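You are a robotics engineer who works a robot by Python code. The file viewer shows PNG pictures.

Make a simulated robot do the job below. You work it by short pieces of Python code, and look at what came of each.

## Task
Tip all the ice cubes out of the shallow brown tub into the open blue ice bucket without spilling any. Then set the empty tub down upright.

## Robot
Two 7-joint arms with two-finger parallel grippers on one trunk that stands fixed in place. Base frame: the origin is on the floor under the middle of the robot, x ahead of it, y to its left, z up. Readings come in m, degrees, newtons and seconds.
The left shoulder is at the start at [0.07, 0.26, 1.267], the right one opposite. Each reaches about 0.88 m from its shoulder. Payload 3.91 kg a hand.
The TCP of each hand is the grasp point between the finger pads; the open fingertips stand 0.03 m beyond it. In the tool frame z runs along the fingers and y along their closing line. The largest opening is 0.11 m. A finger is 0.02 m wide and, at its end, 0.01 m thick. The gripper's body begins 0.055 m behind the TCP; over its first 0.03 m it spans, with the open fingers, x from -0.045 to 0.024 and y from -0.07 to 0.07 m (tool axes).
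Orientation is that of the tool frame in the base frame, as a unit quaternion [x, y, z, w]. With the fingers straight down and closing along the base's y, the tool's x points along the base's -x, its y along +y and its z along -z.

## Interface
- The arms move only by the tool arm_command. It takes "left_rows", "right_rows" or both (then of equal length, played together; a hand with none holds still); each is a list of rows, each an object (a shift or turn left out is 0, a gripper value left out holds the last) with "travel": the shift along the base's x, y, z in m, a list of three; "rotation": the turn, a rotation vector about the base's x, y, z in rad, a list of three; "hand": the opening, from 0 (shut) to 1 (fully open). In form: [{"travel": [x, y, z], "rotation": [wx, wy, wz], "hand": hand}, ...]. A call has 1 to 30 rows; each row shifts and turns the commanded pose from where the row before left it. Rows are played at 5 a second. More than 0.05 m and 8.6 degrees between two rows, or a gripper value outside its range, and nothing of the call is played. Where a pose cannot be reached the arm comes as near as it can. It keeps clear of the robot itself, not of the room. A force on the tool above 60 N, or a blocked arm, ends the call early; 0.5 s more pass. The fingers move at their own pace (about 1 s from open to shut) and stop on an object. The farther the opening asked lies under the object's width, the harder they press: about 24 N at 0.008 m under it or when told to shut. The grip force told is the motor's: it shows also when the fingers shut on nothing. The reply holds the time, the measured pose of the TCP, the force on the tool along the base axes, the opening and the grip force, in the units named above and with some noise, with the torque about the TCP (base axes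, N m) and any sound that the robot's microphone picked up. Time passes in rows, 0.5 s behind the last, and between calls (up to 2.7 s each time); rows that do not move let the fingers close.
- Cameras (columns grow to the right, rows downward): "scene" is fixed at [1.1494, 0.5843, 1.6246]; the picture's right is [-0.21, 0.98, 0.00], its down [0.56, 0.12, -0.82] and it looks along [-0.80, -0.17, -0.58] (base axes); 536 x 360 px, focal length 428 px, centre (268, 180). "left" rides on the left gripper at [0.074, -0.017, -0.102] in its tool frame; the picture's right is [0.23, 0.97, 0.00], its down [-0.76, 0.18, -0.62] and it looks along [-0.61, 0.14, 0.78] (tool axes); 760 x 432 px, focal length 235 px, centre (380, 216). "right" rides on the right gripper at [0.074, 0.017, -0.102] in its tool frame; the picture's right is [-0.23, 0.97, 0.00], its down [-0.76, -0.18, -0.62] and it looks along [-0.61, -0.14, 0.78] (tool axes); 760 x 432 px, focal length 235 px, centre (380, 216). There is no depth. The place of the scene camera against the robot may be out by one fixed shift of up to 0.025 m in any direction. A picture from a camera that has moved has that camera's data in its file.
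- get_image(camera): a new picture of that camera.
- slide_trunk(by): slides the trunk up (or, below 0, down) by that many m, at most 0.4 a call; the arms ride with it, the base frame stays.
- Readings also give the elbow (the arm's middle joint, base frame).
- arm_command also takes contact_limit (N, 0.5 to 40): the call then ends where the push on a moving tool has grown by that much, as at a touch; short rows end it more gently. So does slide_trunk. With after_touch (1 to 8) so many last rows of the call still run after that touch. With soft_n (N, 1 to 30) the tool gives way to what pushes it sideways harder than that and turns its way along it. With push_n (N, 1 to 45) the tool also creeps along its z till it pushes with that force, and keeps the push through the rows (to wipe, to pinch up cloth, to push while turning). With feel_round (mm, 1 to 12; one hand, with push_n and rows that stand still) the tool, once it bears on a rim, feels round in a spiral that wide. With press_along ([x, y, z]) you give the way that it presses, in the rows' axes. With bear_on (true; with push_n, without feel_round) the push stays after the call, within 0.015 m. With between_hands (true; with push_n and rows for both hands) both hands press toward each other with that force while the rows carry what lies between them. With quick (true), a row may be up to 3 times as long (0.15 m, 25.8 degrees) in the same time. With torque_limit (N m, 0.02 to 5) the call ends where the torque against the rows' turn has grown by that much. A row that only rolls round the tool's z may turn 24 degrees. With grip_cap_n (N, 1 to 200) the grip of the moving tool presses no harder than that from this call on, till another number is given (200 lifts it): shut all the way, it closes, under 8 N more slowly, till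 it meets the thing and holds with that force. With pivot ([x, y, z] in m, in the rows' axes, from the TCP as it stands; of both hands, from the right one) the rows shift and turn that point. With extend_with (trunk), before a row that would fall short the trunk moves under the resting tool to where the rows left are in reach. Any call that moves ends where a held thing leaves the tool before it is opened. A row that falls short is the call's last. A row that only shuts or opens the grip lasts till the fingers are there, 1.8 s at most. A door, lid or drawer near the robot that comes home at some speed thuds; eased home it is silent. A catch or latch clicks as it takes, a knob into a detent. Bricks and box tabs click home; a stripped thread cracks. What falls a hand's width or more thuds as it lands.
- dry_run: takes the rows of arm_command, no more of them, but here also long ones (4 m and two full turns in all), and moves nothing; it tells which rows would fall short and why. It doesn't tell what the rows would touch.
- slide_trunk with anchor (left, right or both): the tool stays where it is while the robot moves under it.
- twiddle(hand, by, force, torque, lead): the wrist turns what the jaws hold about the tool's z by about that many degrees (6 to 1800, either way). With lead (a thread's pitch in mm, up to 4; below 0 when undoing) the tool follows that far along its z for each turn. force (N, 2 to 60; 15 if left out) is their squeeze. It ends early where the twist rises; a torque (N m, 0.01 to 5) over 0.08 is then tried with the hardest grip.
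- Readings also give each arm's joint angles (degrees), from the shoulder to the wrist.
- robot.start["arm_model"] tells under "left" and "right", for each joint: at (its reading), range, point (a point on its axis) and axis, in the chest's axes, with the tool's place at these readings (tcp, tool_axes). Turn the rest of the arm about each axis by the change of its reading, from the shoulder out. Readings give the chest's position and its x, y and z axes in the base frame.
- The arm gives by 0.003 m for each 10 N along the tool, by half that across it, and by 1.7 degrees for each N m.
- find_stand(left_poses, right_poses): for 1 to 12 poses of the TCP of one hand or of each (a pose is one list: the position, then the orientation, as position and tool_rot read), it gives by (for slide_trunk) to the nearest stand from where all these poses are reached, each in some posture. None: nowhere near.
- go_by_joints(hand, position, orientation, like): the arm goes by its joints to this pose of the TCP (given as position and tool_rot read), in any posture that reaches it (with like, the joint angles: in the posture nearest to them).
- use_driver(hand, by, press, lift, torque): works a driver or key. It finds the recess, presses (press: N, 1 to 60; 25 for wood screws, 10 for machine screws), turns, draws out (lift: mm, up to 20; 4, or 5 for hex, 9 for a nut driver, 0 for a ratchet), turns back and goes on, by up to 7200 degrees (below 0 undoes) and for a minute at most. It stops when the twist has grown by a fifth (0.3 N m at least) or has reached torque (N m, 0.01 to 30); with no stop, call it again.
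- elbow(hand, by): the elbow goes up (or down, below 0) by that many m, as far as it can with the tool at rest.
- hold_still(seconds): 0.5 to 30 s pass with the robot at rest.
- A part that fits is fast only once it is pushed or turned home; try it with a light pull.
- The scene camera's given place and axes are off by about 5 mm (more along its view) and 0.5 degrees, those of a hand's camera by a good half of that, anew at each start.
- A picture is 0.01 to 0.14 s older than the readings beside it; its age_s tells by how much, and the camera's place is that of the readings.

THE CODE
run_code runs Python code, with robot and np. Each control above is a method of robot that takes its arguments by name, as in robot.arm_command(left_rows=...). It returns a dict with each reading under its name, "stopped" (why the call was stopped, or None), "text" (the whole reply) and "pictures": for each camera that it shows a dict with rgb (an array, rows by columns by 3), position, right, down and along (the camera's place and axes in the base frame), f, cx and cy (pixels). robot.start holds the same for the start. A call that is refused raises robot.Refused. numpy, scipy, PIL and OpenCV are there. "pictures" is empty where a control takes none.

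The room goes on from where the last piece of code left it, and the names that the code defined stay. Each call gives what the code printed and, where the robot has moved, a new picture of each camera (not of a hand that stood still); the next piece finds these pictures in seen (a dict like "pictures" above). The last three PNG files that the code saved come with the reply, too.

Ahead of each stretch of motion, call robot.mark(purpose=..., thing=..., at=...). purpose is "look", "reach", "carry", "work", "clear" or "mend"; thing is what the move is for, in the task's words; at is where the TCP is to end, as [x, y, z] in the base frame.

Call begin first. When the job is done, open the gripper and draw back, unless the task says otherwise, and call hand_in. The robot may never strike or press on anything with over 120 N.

Request:
begin()

```text
The code runs in /workdir/runs/start0.
t: 0.0
left_position: [0.4302, 0.4651, 1.2907]
left_tool_rot: [0.0, 1.0, 0.0, 0.0]
left_wrist_force: [0.7, 0.9, 0.5]
left_ft_torque: [0.03, -0.02, -0.04]
left_grip_width: 0.1102
left_grasp_force: 0.1
left_joint angles: [-14.1, 142.6, 17.6, 101.3, -72.2, 48.2, 124.8]
left_elbow: [0.1767, 0.4817, 1.5577]
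right_position: [0.3847, 0.0319, 1.2668]
right_tool_rot: [0.0, 1.0, -0.001, 0.0]
right_wrist_force: [-0.5, 0.6, 0.9]
right_ft_torque: [0.04, -0.01, 0.02]
right_grip_width: 0.11
right_grasp_force: 0.2
right_joint angles: [138.6, -2.0, -97.8, 100.9, -68.6, 45.6, -161.7]
right_elbow: [0.3236, -0.217, 1.5457]
trunk travel left (down, up): [-0.777, 0.163]
chest position: [-0.0003, 0.0001, 1.2672]
chest axes: [[1.0, 0.0, -0.0001], [0.0, 1.0, -0.0002], [0.0001, 0.0002, 1.0]]
at 0 s; pictures: scene, right, left
```

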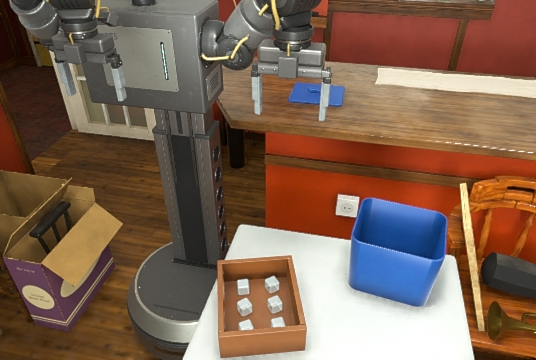

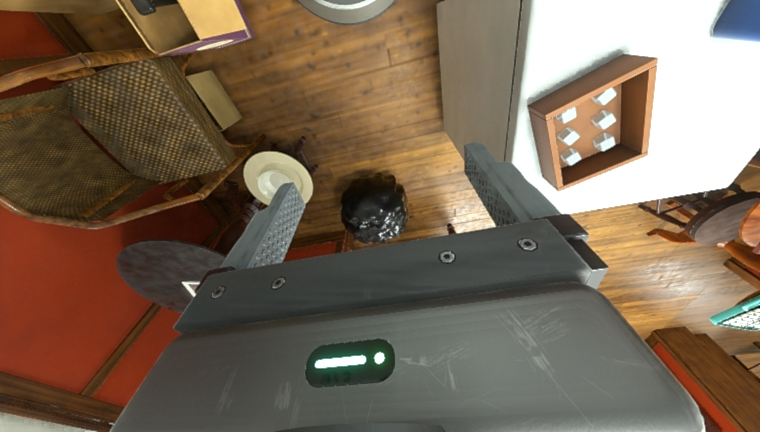

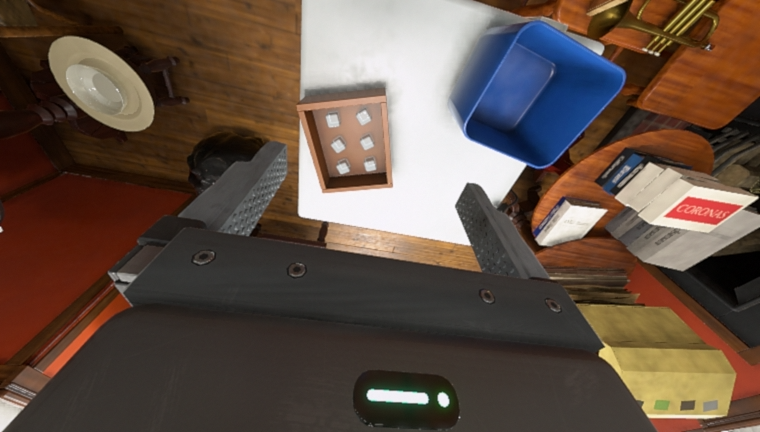

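```python
from PIL import Image
import json
P=robot.start['pictures']
for k,p in P.items():
    print(k,{a:(np.round(b,4).tolist() if a!='rgb' else b.shape) for a,b in p.items()})
print(json.dumps(robot.start['arm_model'],default=lambda x:np.round(x,4).tolist()))
def crop(p,box,s,name):
    im=Image.fromarray(p['rgb']).crop(box); im=im.resize((im.width*s,im.height*s),Image.BICUBIC); im.save(name)
crop(P['scene'],(180,180,480,360),4,'a.png')
crop(P['left'],(280,0,640,240),4,'b.png')
crop(P['right'],(500,0,760,220),5,'c.png')
```

```text
scene {'position': [1.1494, 0.5843, 1.6246], 'right': [-0.2135, 0.9769, 0.0], 'down': [0.565, 0.1235, -0.8158], 'along': [-0.797, -0.1742, -0.5783], 'f': 428.1, 'cx': 268.0, 'cy': 180.0, 'age_s': 0.069, 'rgb': (360, 536, 3)}
right {'position': [0.312, 0.0487, 1.3681], 'right': [0.2286, 0.9736, -0.0001], 'down': [0.7613, -0.1786, 0.6233], 'along': [0.6067, -0.1426, -0.782], 'f': 234.7, 'cx': 380.0, 'cy': 216.0, 'age_s': 0.044, 'rgb': (432, 760, 3)}
left {'position': [0.3571, 0.4481, 1.3938], 'right': [-0.2266, 0.974, -0.0001], 'down': [0.7629, 0.1775, 0.6216], 'along': [0.6055, 0.1407, -0.7833], 'f': 234.7, 'cx': 380.0, 'cy': 216.0, 'age_s': 0.018, 'rgb': (432, 760, 3)}
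{"left": {"at": [-14.15, 142.62, 17.65, 101.29, -72.16, 48.15, 124.76], "range": [[-66.0, 170.0], [-23.0, 147.0], [-147.0, 147.0], [2.0, 144.0], [-84.0, 84.0], [-115.0, 115.0], [-172.0, 172.0]], "point": [[0.0698, 0.1875, 0.0001], [0.0698, 0.2599, 0.0001], [0.0919, 0.3288, 0.0876], [0.1733, 0.4821, 0.2901], [0.3968, 0.4166, 0.2658], [0.4298, 0.4641, 0.2141], [0.4298, 0.4641, 0.1591]], "axis": [[0.0, -1.0, -0.0002], [0.9697, 0.0001, -0.2443], [-0.1941, -0.6069, -0.7707], [0.1527, 0.7574, -0.6348], [-0.3801, -0.548, -0.7452], [-0.8216, 0.57, -0.0001], [-0.0003, -0.0002, 1.0]], "slides": [false, false, false, false, false, false, false], "tcp": [0.4298, 0.4642, 0.0241], "tool_axes": [[-1.0, -0.0002, -0.0003], [-0.0002, 1.0, 0.0002], [0.0003, 0.0002, -1.0]]}, "right": {"at": [138.58, -1.96, -97.81, 100.87, -68.64, 45.56, -161.66], "range": [[-66.0, 170.0], [-23.0, 147.0], [-147.0, 147.0], [2.0, 144.0], [-84.0, 84.0], [-115.0, 115.0], [-172.0, 172.0]], "point": [[0.0698, -0.1881, 0.0], [0.0698, -0.2604, 0.0], [0.1449, -0.2566, 0.0851], [0.3225, -0.2169, 0.2801], [0.3322, 0.0141, 0.2432], [0.3848, 0.0316, 0.1889], [0.3848, 0.0317, 0.1339]], "axis": [[0.0, -1.0, -0.0002], [0.7499, 0.0001, -0.6615], [0.6611, 0.034, 0.7495], [-0.7461, 0.1357, 0.6519], [0.6643, 0.2202, 0.7143], [-0.3152, 0.949, 0.0005], [0.0003, 0.0007, -1.0]], "slides": [false, false, false, false, false, false, false], "tcp": [0.3849, 0.0318, -0.0011], "tool_axes": [[-1.0, -0.0006, -0.0003], [-0.0006, 1.0, 0.0007], [0.0003, 0.0007, -1.0]]}}
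at 0 s; pictures: a.png, b.png, c.png
```

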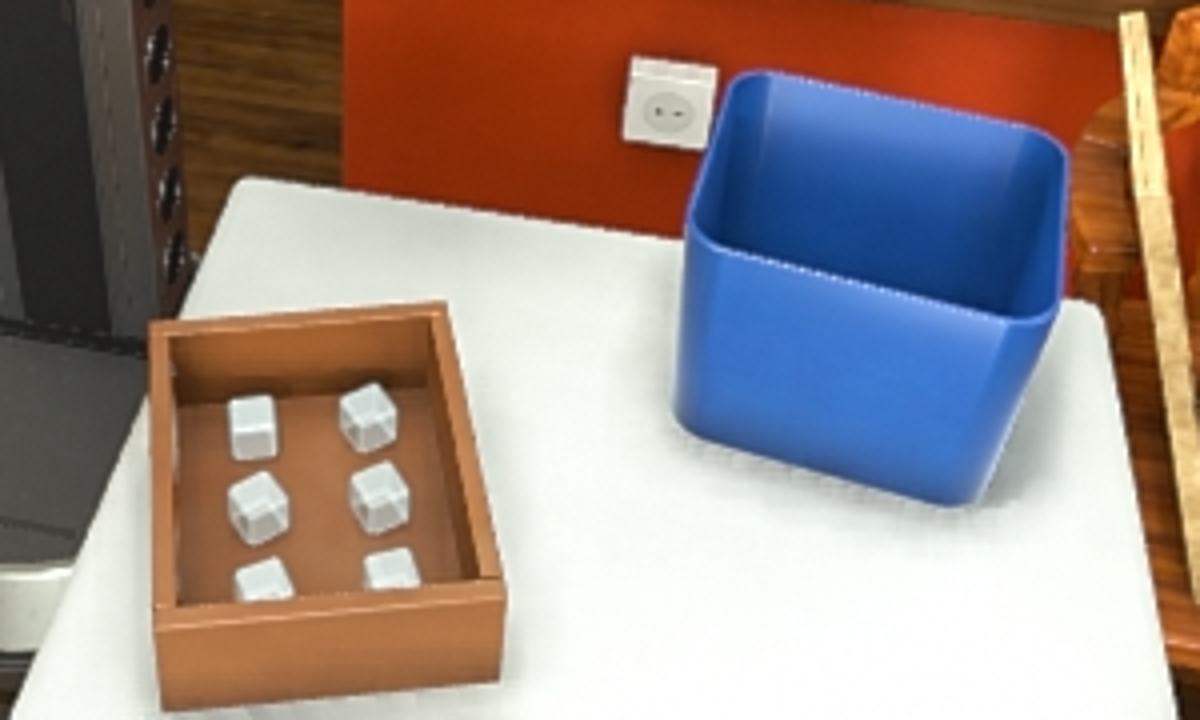

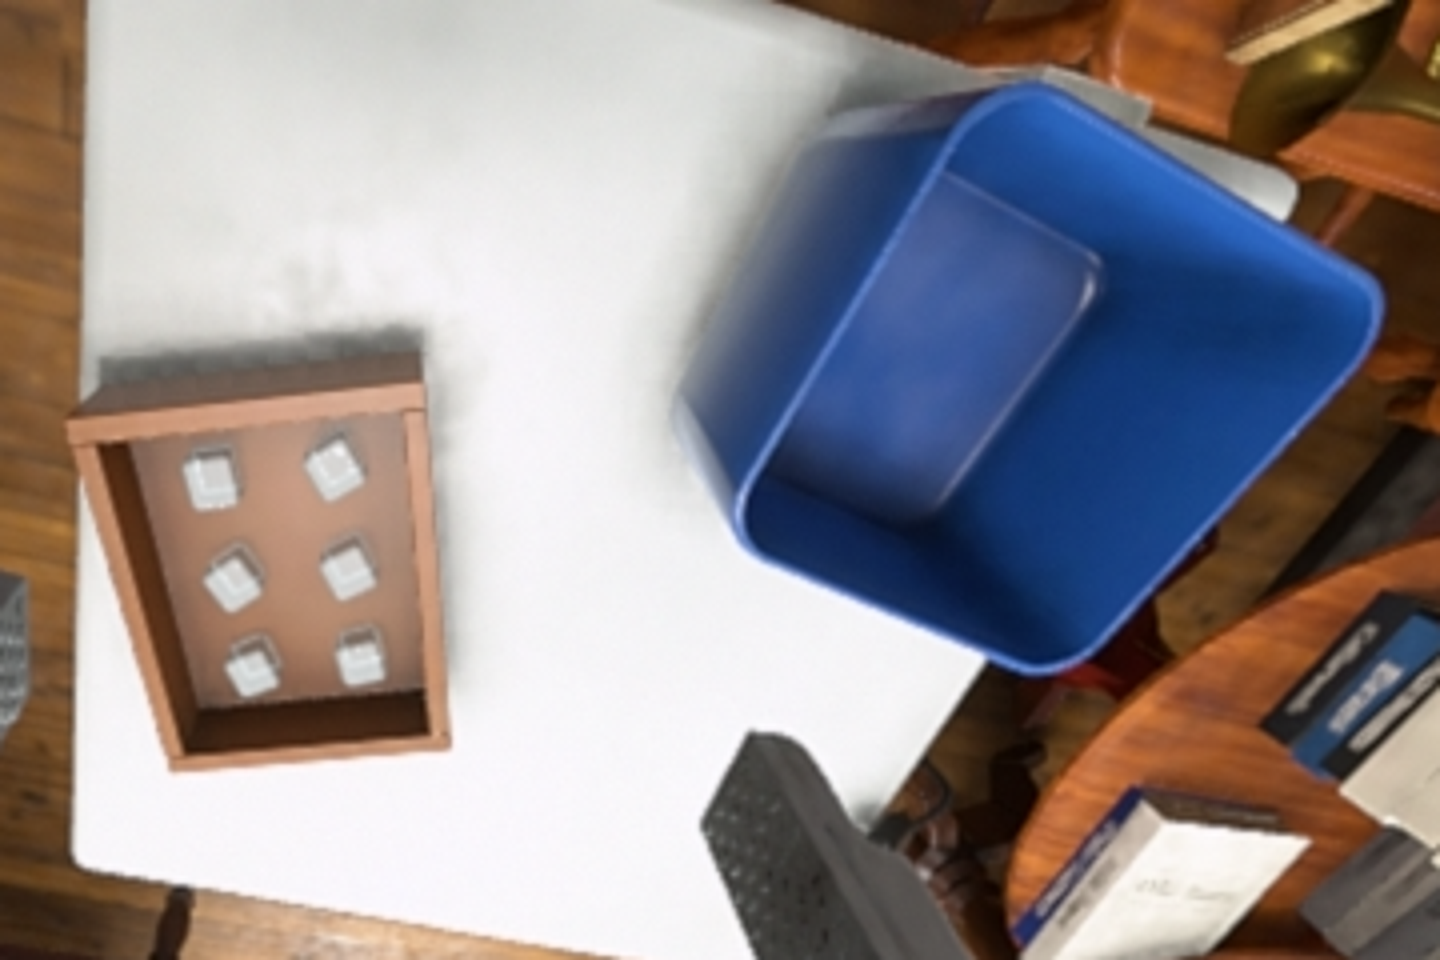

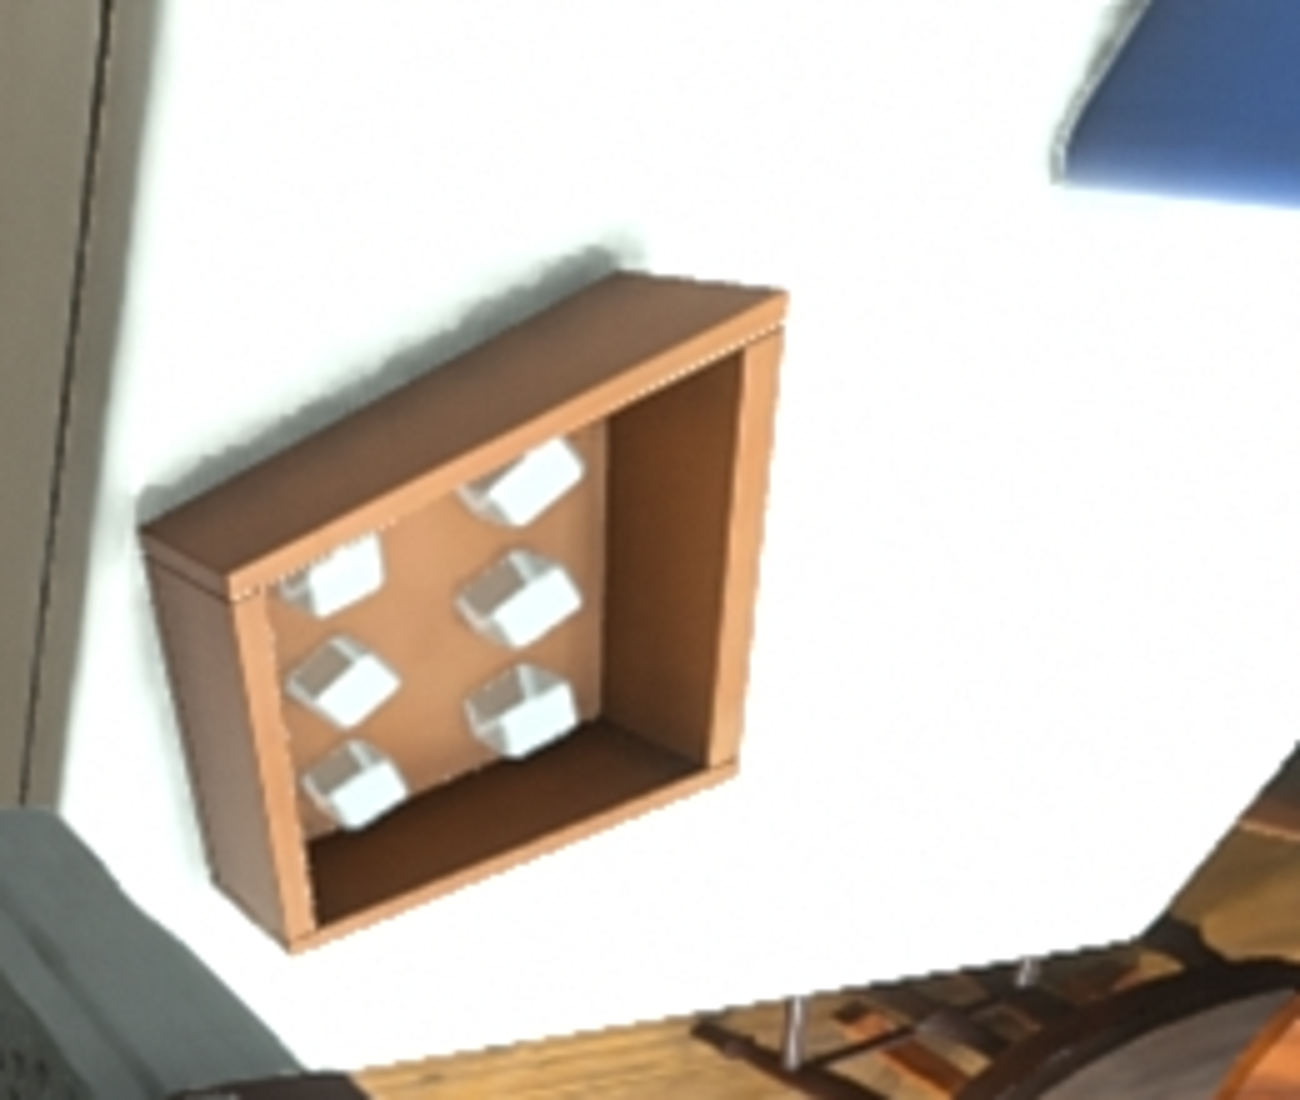

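```python
def ray(p,u,v):
    d=np.array(p['along'])+np.array(p['right'])*(u-p['cx'])/p['f']+np.array(p['down'])*(v-p['cy'])/p['f']
    return np.array(p['position']),d/np.linalg.norm(d)
def tri(rs):
    A=np.zeros((3,3));b=np.zeros(3)
    for o,d in rs:
        M=np.eye(3)-np.outer(d,d);A+=M;b+=M@o
    x=np.linalg.solve(A,b)
    return x,[round(float(np.linalg.norm(np.cross(x-o,d))),4) for o,d in rs]
def proj(p,X):
    d=np.array(X)-np.array(p['position']);z=d@np.array(p['along'])
    return np.array([p['cx']+p['f']*(d@np.array(p['right']))/z,p['cy']+p['f']*(d@np.array(p['down']))/z]).T
def atz(r,z):
    o,d=r;return o+d*(z-o[2])/d[2]
S=lambda u,v:ray(P['scene'],180+u/4,180+v/4)
L=lambda u,v:ray(P['left'],280+u/4,v/4)
Rr=lambda u,v:ray(P['right'],500+u/5,v/5)
np.set_printoptions(precision=4,suppress=True)
pts={'n-':((150,323),(68,420),(230,578)),'n+':((445,301),(424,382),(790,293)),'f+':((505,592),(451,749),(738,772)),'f-':((155,622),(172,771),(294,954))}
for k,(s,l,r) in pts.items():
    print(k,'LR',tri([L(*l),Rr(*r)]),'all',tri([S(*s),L(*l),Rr(*r)]),'SL',tri([S(*s),L(*l)]))
print('bottom n+',tri([L(420,352),Rr(620,270)]))
print('bottom n-',tri([L(103,385),Rr(140,527)]))
print('bottom f-',tri([S(163,711),Rr(215,882)]))
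# bucket rim corners
for k,s,l in [('n-',(745,73),(1005,88)),('n+',(1058,140),(1380,295)),('f+',(1040,320),(1050,672)),('f-',(692,232),(742,540))]:
    print('bucket',k,tri([S(*s),L(*l)]))
print('table n+',tri([S(1100,305),L(1298,180)]))
```

```text
n- LR (array([0.5034, 0.3192, 0.9122]), [0.001, 0.001]) all (array([0.5029, 0.3214, 0.9117]), [0.0039, 0.0021, 0.0025]) SL (array([0.5018, 0.3224, 0.9124]), [0.0028, 0.0028])
n+ LR (array([0.4503, 0.4806, 0.9095]), [0.0018, 0.0018]) all (array([0.4496, 0.4826, 0.9099]), [0.0039, 0.0021, 0.0032]) SL (array([0.4479, 0.4833, 0.9103]), [0.0026, 0.0026])
f+ LR (array([0.6402, 0.5459, 0.9049]), [0.001, 0.001]) all (array([0.6366, 0.545 , 0.9097]), [0.0036, 0.0018, 0.0032]) SL (array([0.6364, 0.546 , 0.913 ]), [0.0018, 0.0018])
f- LR (array([0.6913, 0.3833, 0.9092]), [0.0011, 0.0011]) all (array([0.6888, 0.3843, 0.9115]), [0.0034, 0.002, 0.0026]) SL (array([0.6886, 0.3858, 0.9142]), [0.0021, 0.0021])
bottom n+ (array([0.4492, 0.4797, 0.8418]), [0.0013, 0.0013])
bottom n- (array([0.5018, 0.3191, 0.8444]), [0.001, 0.001])
bottom f- (array([0.6899, 0.3855, 0.8406]), [0.0019, 0.0019])
bucket n- (array([0.3041, 0.6406, 0.9936]), [0.0007, 0.0007])
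bucket n+ (array([0.3237, 0.818 , 0.9879]), [0.002, 0.002])
bucket f+ (array([0.4842, 0.7895, 0.9975]), [0.002, 0.002])
bucket f- (array([0.4592, 0.618 , 1.0018]), [0.0007, 0.0007])
table n+ (array([0.2792, 0.8852, 0.8249]), [0.0026, 0.0026])
at 0 s; pictures: none, as the robot has not moved
```

```python
from scipy.optimize import least_squares
from scipy.spatial.transform import Rotation as Rot, Slerp
from PIL import ImageDraw
def sd_rr(q,hx,hy,r):
    d=np.abs(q)-np.array([hx-r,hy-r])
    return np.linalg.norm(np.maximum(d,0),axis=-1)+np.minimum(np.max(d,axis=-1),0)-r
sp=[(760,72),(830,86),(920,104),(1020,125),(1055,139),(1067,165),(1063,240),(1058,300),(1040,318),(1000,320),(900,295),(800,269),(720,247),(693,228),(692,205),(710,145),(730,90)]
lp=[(1025,86),(1070,102),(1200,179),(1340,262),(1378,305),(1362,345),(1250,480),(1100,645),(1040,671),(990,657),(880,610),(770,563),(741,520),(755,475),(850,315),(950,145),(985,101)]
rs=[S(*a) for a in sp]+[L(*a) for a in lp]
def res(x):
    cx,cy,z,a,hx,hy,r=x
    q=np.array([atz(rr,z)[:2] for rr in rs])-[cx,cy]
    c,s=np.cos(a),np.sin(a);q=q@np.array([[c,-s],[s,c]])
    return sd_rr(q,hx,hy,r)
f=least_squares(res,[0.393,0.716,0.997,-0.14,0.085,0.095,0.02]);print(f.x,np.degrees(f.x[3]),np.abs(f.fun).max())
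B=f.x
tubC=np.array([0.570,0.4325,0.842]);tubA=np.radians(18.8);TL,TW,TH=0.198,0.170,0.068
def Rz(a):return Rot.from_rotvec([0,0,a]).as_matrix()
def tub_edges(C,Rm,t=0.008):
    E=[]
    for (hx,hy,z) in [(TL/2,TW/2,TH),(TL/2-t,TW/2-t,TH),(TL/2,TW/2,0)]:
        c=[C+Rm@np.array([sx*hx,sy*hy,z]) for sx,sy in [(-1,-1),(-1,1),(1,1),(1,-1)]]
        E+=[(c[i],c[(i+1)%4]) for i in range(4)]
    return E
def rim_pts(B,n=8):
    cx,cy,z,a,hx,hy,r=B;o=[]
    for k,(sx,sy) in enumerate([(1,1),(-1,1),(-1,-1),(1,-1)]):
        for t in np.linspace(0,np.pi/2,n)+k*np.pi/2:
            o.append([sx*(hx-r)+r*np.cos(t),sy*(hy-r)+r*np.sin(t),0])
    return np.array(o)@Rz(a).T+[cx,cy,z]
def overlay(p,box,s,E,name):
    im=Image.fromarray(p['rgb']).crop(box); im=im.resize((im.width*s,im.height*s),Image.BICUBIC);d=ImageDraw.Draw(im)
    for a,b in E:
        a=(proj(p,a)-box[:2])*s;b=(proj(p,b)-box[:2])*s
        d.line([tuple(a),tuple(b)],fill=(0,255,0),width=1)
    im.save(name)
rp=rim_pts(B);EB=[(rp[i],rp[(i+1)%len(rp)]) for i in range(len(rp))]
E=tub_edges(tubC,Rz(tubA))+EB
overlay(P['scene'],(180,180,480,360),4,E,'a.png');overlay(P['left'],(280,0,640,240),4,E,'b.png')
crop(P['scene'],(0,0,536,360),3,'c.png')
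for n,r in [('tab n-',S(238,178)),('tab n+',S(1100,305)),('tab n+ L',L(1298,180)),('tab f- L',L(75,865)),('bucket bottom f-',S(678,425)),('bb f+',S(965,505)),('bb f- R',Rr(1062,180)),('bb f- L',L(678,410))]:print(n,atz(r,0.842))
print('cube',tri([S(252,412),L(208,485),Rr(345,575)]),tri([S(378,482),L(346,577),Rr(535,605)]))
```

```text
[ 0.3938  0.7166  0.996  -0.1438  0.0823  0.0948  0.0247] -8.241826352986564 0.0028464200338092077
tab n- [0.2949 0.3171 0.842 ]
tab n+ [0.2954 0.8812 0.842 ]
tab n+ L [0.2825 0.869  0.842 ]
tab f- L [0.8399 0.3097 0.842 ]
bucket bottom f- [0.4504 0.6268 0.842 ]
bb f+ [0.4739 0.7868 0.842 ]
bb f- R [0.4567 0.622  0.842 ]
bb f- L [0.4434 0.6229 0.842 ]
cube (array([0.5272, 0.3859, 0.879 ]), [0.0049, 0.0027, 0.0024]) (array([0.5593, 0.4656, 0.8775]), [0.0042, 0.0025, 0.0028])
at 0 s; pictures: a.png, b.png, c.png
```

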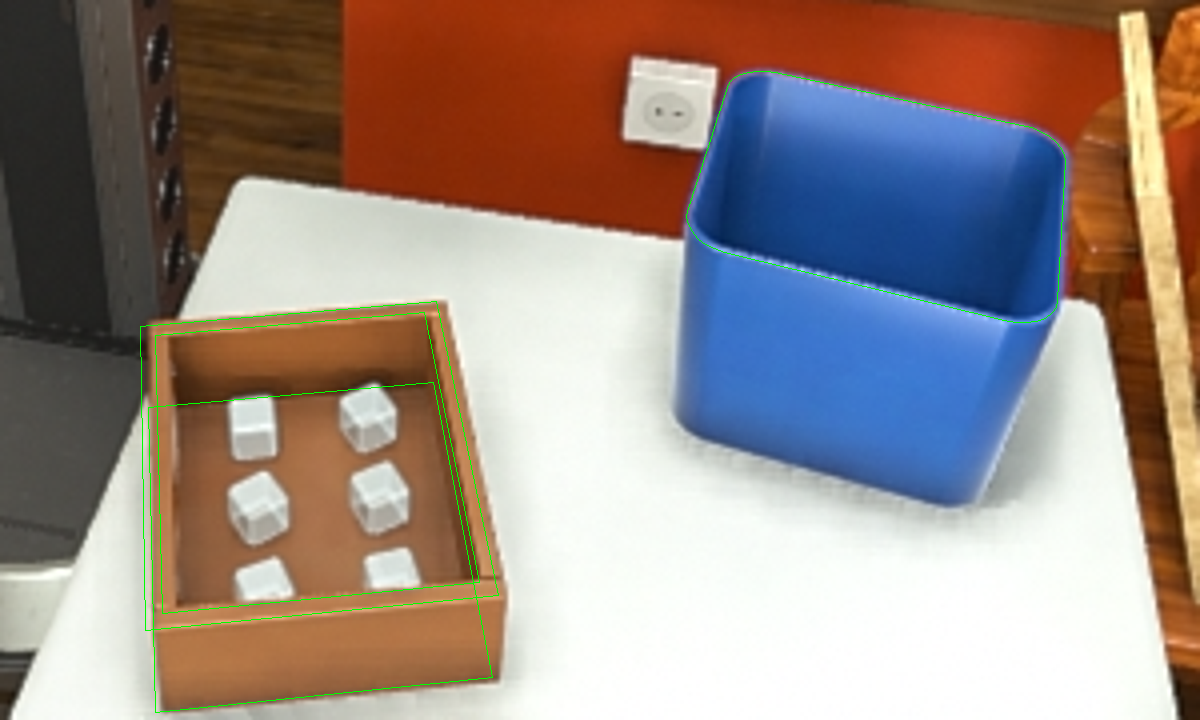

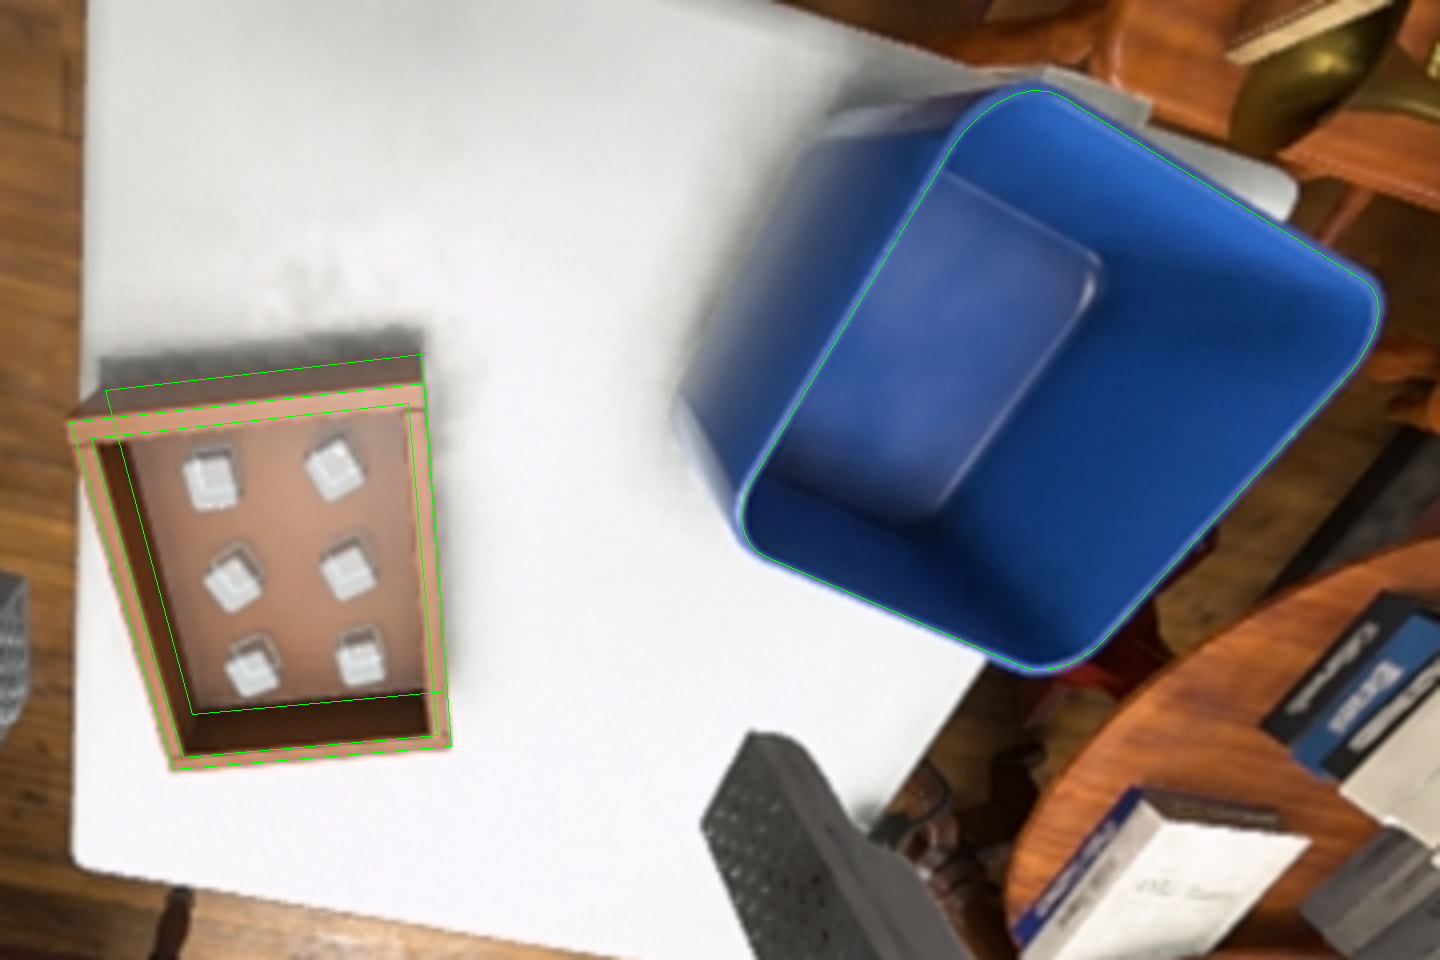

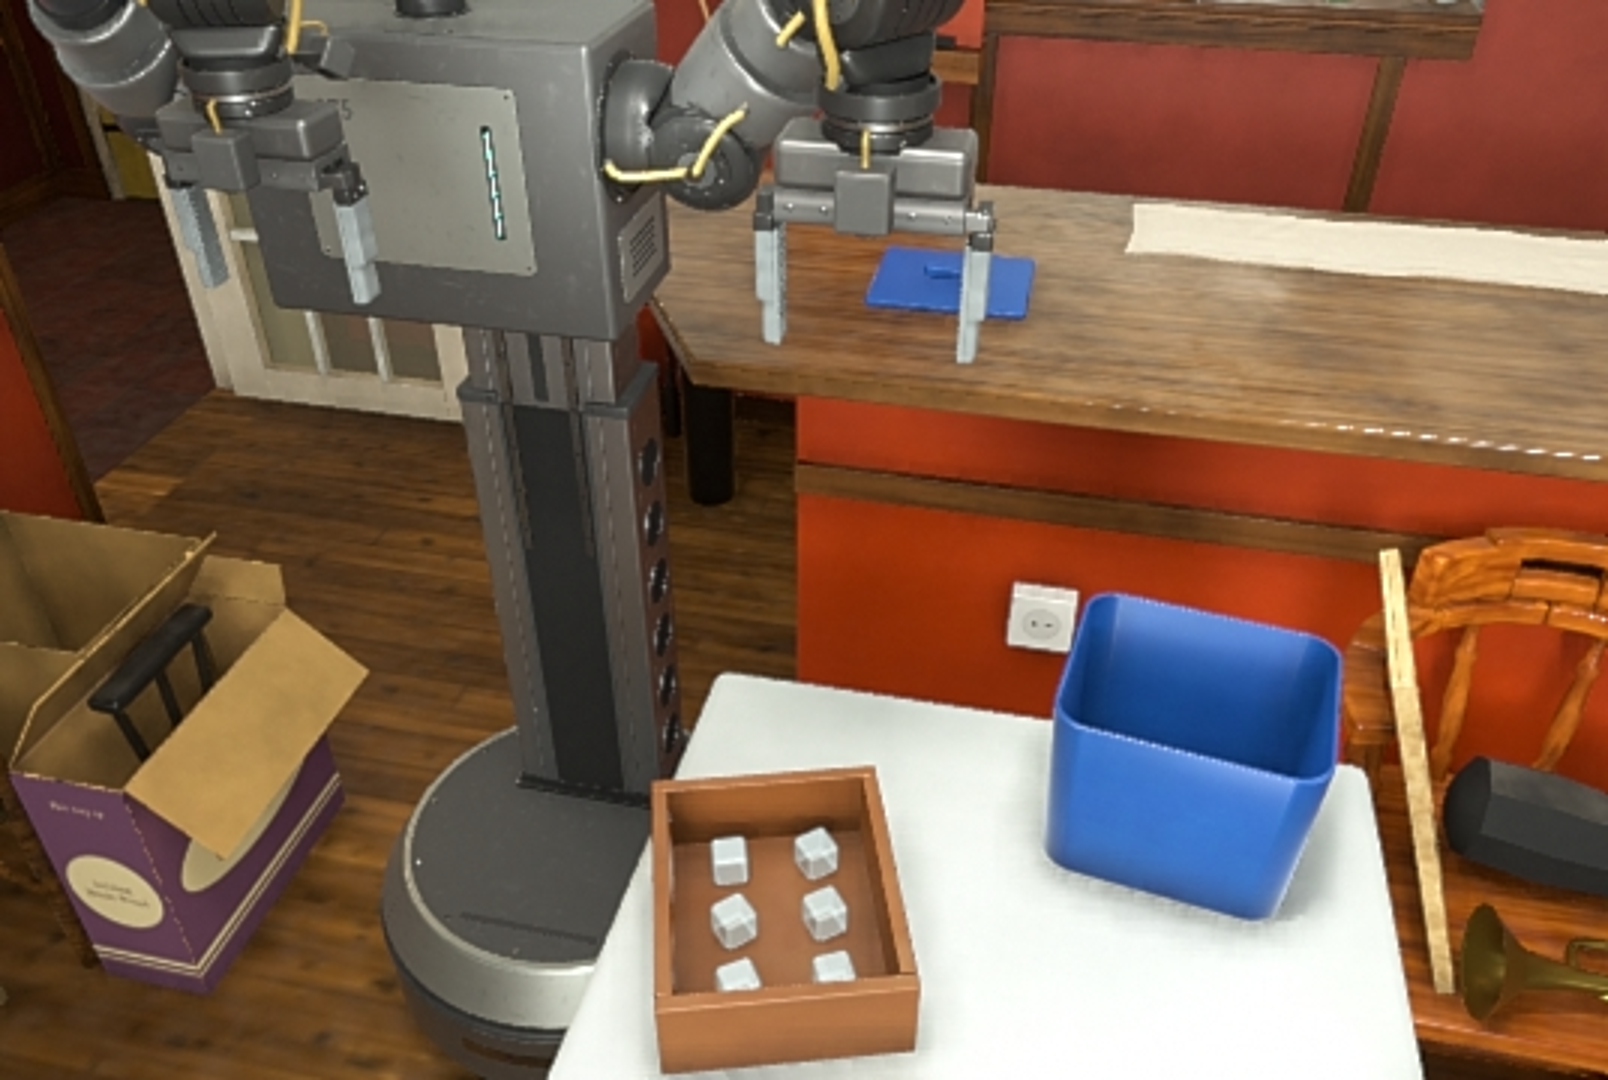

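```python
import time
M=robot.start['arm_model']['left']
q0=np.radians(M['at']);QR=np.radians(M['range']);JP=np.array(M['point']);JA=np.array(M['axis']);JA/=np.linalg.norm(JA,axis=1)[:,None]
T0=np.array(M['tcp']);R0=np.array(M['tool_axes']).T
def rod(a,t):
    K=np.array([[0,-a[2],a[1]],[a[2],0,-a[0]],[-a[1],a[0],0]]);return np.eye(3)+np.sin(t)*K+(1-np.cos(t))*K@K
def fk(q,ch=1.2672):
    Rm=np.eye(3);t=np.array([0,0,ch]);ps=[];ax=[]
    for i in range(7):
        ps.append(Rm@JP[i]+t);ax.append(Rm@JA[i])
        Ri=rod(JA[i],q[i]-q0[i]);t=t+Rm@(JP[i]-Ri@JP[i]);Rm=Rm@Ri
    return Rm@T0+t,Rm@R0,np.array(ps),np.array(ax)
def rv(Rm):return Rot.from_matrix(Rm).as_rotvec()
QM=QR.mean(1);QH=(QR[:,1]-QR[:,0])/2
def ik(q,p,Rm,ch=1.2672,it=8):
    q=q.copy()
    for k in range(it):
        pp,RR,ps,ax=fk(q,ch)
        e=np.r_[p-pp,0.3*rv(Rm@RR.T)]
        J=np.r_[np.cross(ax,pp-ps).T,0.3*ax.T]
        Ji=J.T@np.linalg.inv(J@J.T+1e-4*np.eye(6))
        u=(q-QM)/QH;g=-0.12*u**7 if k<it-2 else 0*u
        dq=Ji@e+(np.eye(7)-Ji@J)@g
        m=np.abs(dq).max()
        if m>0.15:dq*=0.15/m
        q=np.clip(q+dq,QR[:,0],QR[:,1])
    pp,RR,ps,ax=fk(q,ch)
    return q,np.linalg.norm(np.r_[p-pp,0.3*rv(Rm@RR.T)]),ps
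WT=0.009
def grasp_in_tub(wall,flip,corner,lean,depth=0.018,off=0):
    # wall: outward normal in the tub frame; corner: sign along the wall of the pouring corner
    n=np.array(wall+(0,),float);a=np.cross([0,0,1],n)
    h=np.array([TL/2,TW/2,0])
    p=n*(np.abs(n)@h-WT/2)+[0,0,TH-depth]-corner*a*off
    z=np.array([0,0,-1.])*np.cos(lean)+corner*a*np.sin(lean)
    y=n*flip;x=np.cross(y,z)
    cs=-n+corner*a
    lip=cs*h+[0,0,TH]
    return p,np.c_[x,y,z],lip,cs/np.linalg.norm(cs)
def interp(p0,Ra,p1,Rb,n):
    w=rv(Rb@Ra.T);return [(p0+(p1-p0)*s,Rot.from_rotvec(w*s).as_matrix()@Ra) for s in np.linspace(0,1,n+1)[1:]]
def wrap(a):return (a+np.pi)%(2*np.pi)-np.pi
def cand(wall,flip,corner,lean,psi,tmax=130):
    g,Rg,lip,d=grasp_in_tub(wall,flip,corner,lean)
    Rt=Rz(tubA);pg=tubC+Rt@g;RG=Rt@Rg
    path=interp(np.array([0.4302,0.4651,1.2907]),R0,pg+[0,0,0.1],RG,12)+interp(pg+[0,0,0.1],RG,pg,RG,2)
    dy=wrap(psi-(tubA+np.arctan2(d[1],d[0])))
    dd=np.array([np.cos(psi),np.sin(psi),0]);axis=np.cross([0,0,1],dd)
    def pose(t):
        Rt2=rod(axis,np.radians(t))@Rz(tubA+dy)
        lp=np.array([B[0],B[1],B[2]+0.015+0.08*max(np.cos(np.radians(t)),0)])
        return lp+Rt2@(g-lip),Rt2@Rg
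    path2=interp(pg,RG,pg+[0,0,0.18],RG,2)+interp(pg+[0,0,0.18],RG,*pose(20),10)+[pose(t) for t in np.arange(30,tmax+1,10)]
    return path,path2,np.degrees(dy)
t0=time.time();out=[]
for wall in [(0,-1),(0,1),(1,0),(-1,0)]:
  for flip in (1,-1):
    for corner in (1,-1):
      qg=None
      for psi in (90,127,170,217,260,307):
        p1,p2,dy=cand(wall,flip,corner,np.radians(10),np.radians(psi))
        if abs(dy)>110:continue
        if qg is None:
            q=q0.copy();e1=0;tr1=0
            for p,Rm in p1:
                qn,e,ps=ik(q,p,Rm);tr1+=np.abs(qn-q).sum();q=qn;e1=max(e1,e)
            qg=q
        if e1>0.01:continue
        q=qg;e2=0;tr=0;mg=9
        for p,Rm in p2:
            qn,e,ps=ik(q,p,Rm);tr+=np.abs(qn-q).sum();q=qn;e2=max(e2,e);mg=min(mg,(QH-np.abs(q-QM)).min())
        print(wall,flip,corner,psi,'dy %.0f e %.3f mg %.0f tr %.0f %.0f'%(dy,e2,np.degrees(mg),np.degrees(tr1),np.degrees(tr)),np.degrees(qg).round(),np.degrees(q).round(),ps[3].round(2),ps[5].round(2))
print(time.time()-t0)
```

```text
0.8937282562255859
at 0 s; pictures: none, as the robot has not moved
```

```python
print(fk(q0)[:2])
p1,p2,dy=cand((0,1),1,1,np.radians(10),np.radians(217))
q=q0.copy()
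for p,Rm in p1:
    q,e,ps=ik(q,p,Rm);print(p,round(e,4),np.degrees(q).round(),ps[3])
def rows_from(path,p,Rm,hand=None):
    o=[]
    for i,(pp,RR) in enumerate(path):
        r={'travel':(pp-p).tolist(),'rotation':rv(RR@Rm.T).tolist()}
        if hand is not None:r['hand']=float(hand[i] if np.ndim(hand) else hand)
        o.append(r);p,Rm=pp,RR
    return o
ps0=np.array(robot.start['left_position']);Rs0=Rot.from_quat(robot.start['left_tool_rot']).as_matrix()
print(robot.dry_run(left_rows=rows_from(p1,ps0,Rs0)))
```

```text
(array([0.4298, 0.4642, 1.2913]), array([[-1.    , -0.0002,  0.0003],
       [-0.0002,  1.    ,  0.0002],
       [-0.0003,  0.0002, -1.    ]]))
[0.4397 0.4687 1.2658] 0.0 [-18. 141.  18. 101. -71.  46. 127.] [0.1887 0.49   1.545 ]
[0.4492 0.4724 1.2409] 0.0 [-21. 140.  19. 101. -69.  43. 130.] [0.2042 0.4964 1.5322]
[0.4587 0.476  1.216 ] 0.0 [-25. 139.  20. 100. -68.  41. 131.] [0.22   0.5017 1.5186]
[0.4682 0.4796 1.1911] 0.0 [-29. 138.  20.  98. -67.  40. 133.] [0.2359 0.5058 1.5042]
[0.4776 0.4833 1.1662] 0.0 [-34. 137.  21.  97. -66.  38. 134.] [0.2518 0.5086 1.4891]
[0.4871 0.4869 1.1414] 0.0 [-38. 137.  22.  94. -65.  37. 135.] [0.2677 0.5101 1.4733]
[0.4966 0.4905 1.1165] 0.0 [-43. 137.  23.  92. -63.  36. 136.] [0.2834 0.5102 1.4568]
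[0.5061 0.4942 1.0916] 0.0 [-47. 137.  24.  88. -62.  36. 137.] [0.299  0.5088 1.4396]
[0.5156 0.4978 1.0667] 0.0 [-52. 137.  25.  85. -61.  36. 137.] [0.3143 0.5058 1.4219]
[0.5251 0.5014 1.0418] 0.0 [-57. 138.  26.  81. -59.  36. 138.] [0.3295 0.5011 1.4034]
[0.5346 0.5051 1.0169] 0.0 [-62. 140.  26.  76. -57.  38. 138.] [0.3446 0.4946 1.3841]
[0.5441 0.5087 0.992 ] 0.0034 [-66. 141.  25.  72. -54.  40. 139.] [0.3588 0.4859 1.3654]
[0.5441 0.5087 0.942 ] 0.0616 [-66. 142.  23.  71. -46.  38. 143.] [0.361  0.4828 1.3658]
[0.5441 0.5087 0.892 ] 0.1214 [-66. 143.  20.  70. -38.  37. 147.] [0.3638 0.4787 1.3665]
{'stopped': None, 'text': 'left hand would fall short: row 13, 14 (row 13: joint 1, 2 at its end (1 is at the shoulder); short by 0.016 m and 0.0 degrees; another posture of the arm reaches the last pose; with extend_with the robot looks for a place from which the rows are in reach)', 'left hand would fall short': 'row 13, 14 (row 13: joint 1, 2 at its end (1 is at the shoulder); short by 0.016 m and 0.0 degrees; another posture of the arm reaches the last pose; with extend_with the robot looks for a place from which the rows are in reach)', 'pictures': {}}
at 0 s; pictures: scene
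```

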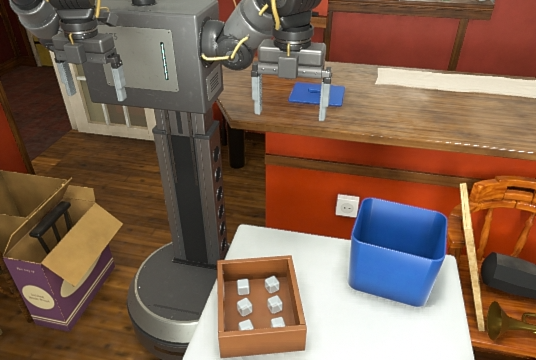

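```python
t0=time.time();out=[]
qalt=np.radians([120,30,-100,90,-60,45,0])
for ch in (1.267,1.15,1.05,0.95):
 for wall in [(0,-1),(0,1),(1,0),(-1,0)]:
  for flip in (1,-1):
   for corner in (1,-1):
    for br in (0,1):
      qg=None
      for psi in (37,82,127,172,217,262,307,352):
        p1,p2,dy=cand(wall,flip,corner,np.radians(10),np.radians(psi))
        if abs(dy)>110:continue
        if qg is None:
            if br==0:
              q=q0.copy();e1=0
              for p,Rm in p1:
                q,e,ps=ik(q,p,Rm,ch,it=10);e1=e
            else:
              best=None
              for j7 in (-120,0,120):
                q=qalt.copy();q[6]=np.radians(j7)
                q,e,ps=ik(q,*p1[-1],ch,it=60)
                if best is None or e<best[0]:best=(e,q)
              e1,q=best
            qg=q
        if e1>0.01:continue
        q=qg;e2=0;tr=0;mg=9
        for p,Rm in p2:
            qn,e,ps=ik(q,p,Rm,ch);tr+=np.abs(qn-q).sum();q=qn;e2=max(e2,e);mg=min(mg,(QH-np.abs(q-QM)).min())
            if e2>0.01:break
        if e2<0.01:out.append((br,np.degrees(tr),ch,wall,flip,corner,psi,dy,np.degrees(mg),np.degrees(qg).round(),np.degrees(q).round(),ps[3].round(2),ps[5].round(2)))
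for br in (0,1):
  oo=sorted([o for o in out if o[0]==br],key=lambda o:o[1]);print(len(oo))
  for o in oo[:22]:print(o[0],'tr %.0f'%o[1],*o[2:7],'dy %.0f mg %.0f'%o[7:9],*o[9:])
print(time.time()-t0)
```

```text
0
5
1 tr 602 1.267 (0, -1) 1 -1 172 dy 18 mg 4 [  89.   27. -120.   56.  -70.   23.  -40.] [ 143.  143. -117.   94.  -13.   57.  -72.] [-0.09  0.51  1.03] [0.13 0.73 1.06]
1 tr 610 1.267 (0, -1) -1 -1 172 dy 18 mg 2 [  87.   28. -115.   54.  -74.   20.  137.] [ 144.  143. -116.   94.  -15.   57.  107.] [-0.09  0.51  1.03] [0.13 0.73 1.06]
1 tr 626 1.267 (-1, 0) -1 -1 172 dy 108 mg 1 [  92.   45. -119.   99.  -72.   -6.   72.] [ 142.  146. -115.  101.  -13.   53.  109.] [-0.11  0.49  1.02] [0.12 0.7  1.07]
1 tr 627 1.267 (-1, 0) 1 -1 172 dy 108 mg 1 [  92.   45. -119.   99.  -72.   -6. -108.] [ 141.  146. -116.  102.  -11.   53.  -70.] [-0.11  0.49  1.03] [0.12 0.7  1.07]
1 tr 641 1.267 (1, 0) 1 -1 172 dy -72 mg 1 [  84.   26. -127.   25.  -59.   41.   30.] [ 141.  146. -116.  101.  -12.   53.  -70.] [-0.11  0.49  1.03] [0.12 0.7  1.07]
15.653015375137329
at 0 s; pictures: none, as the robot has not moved
```

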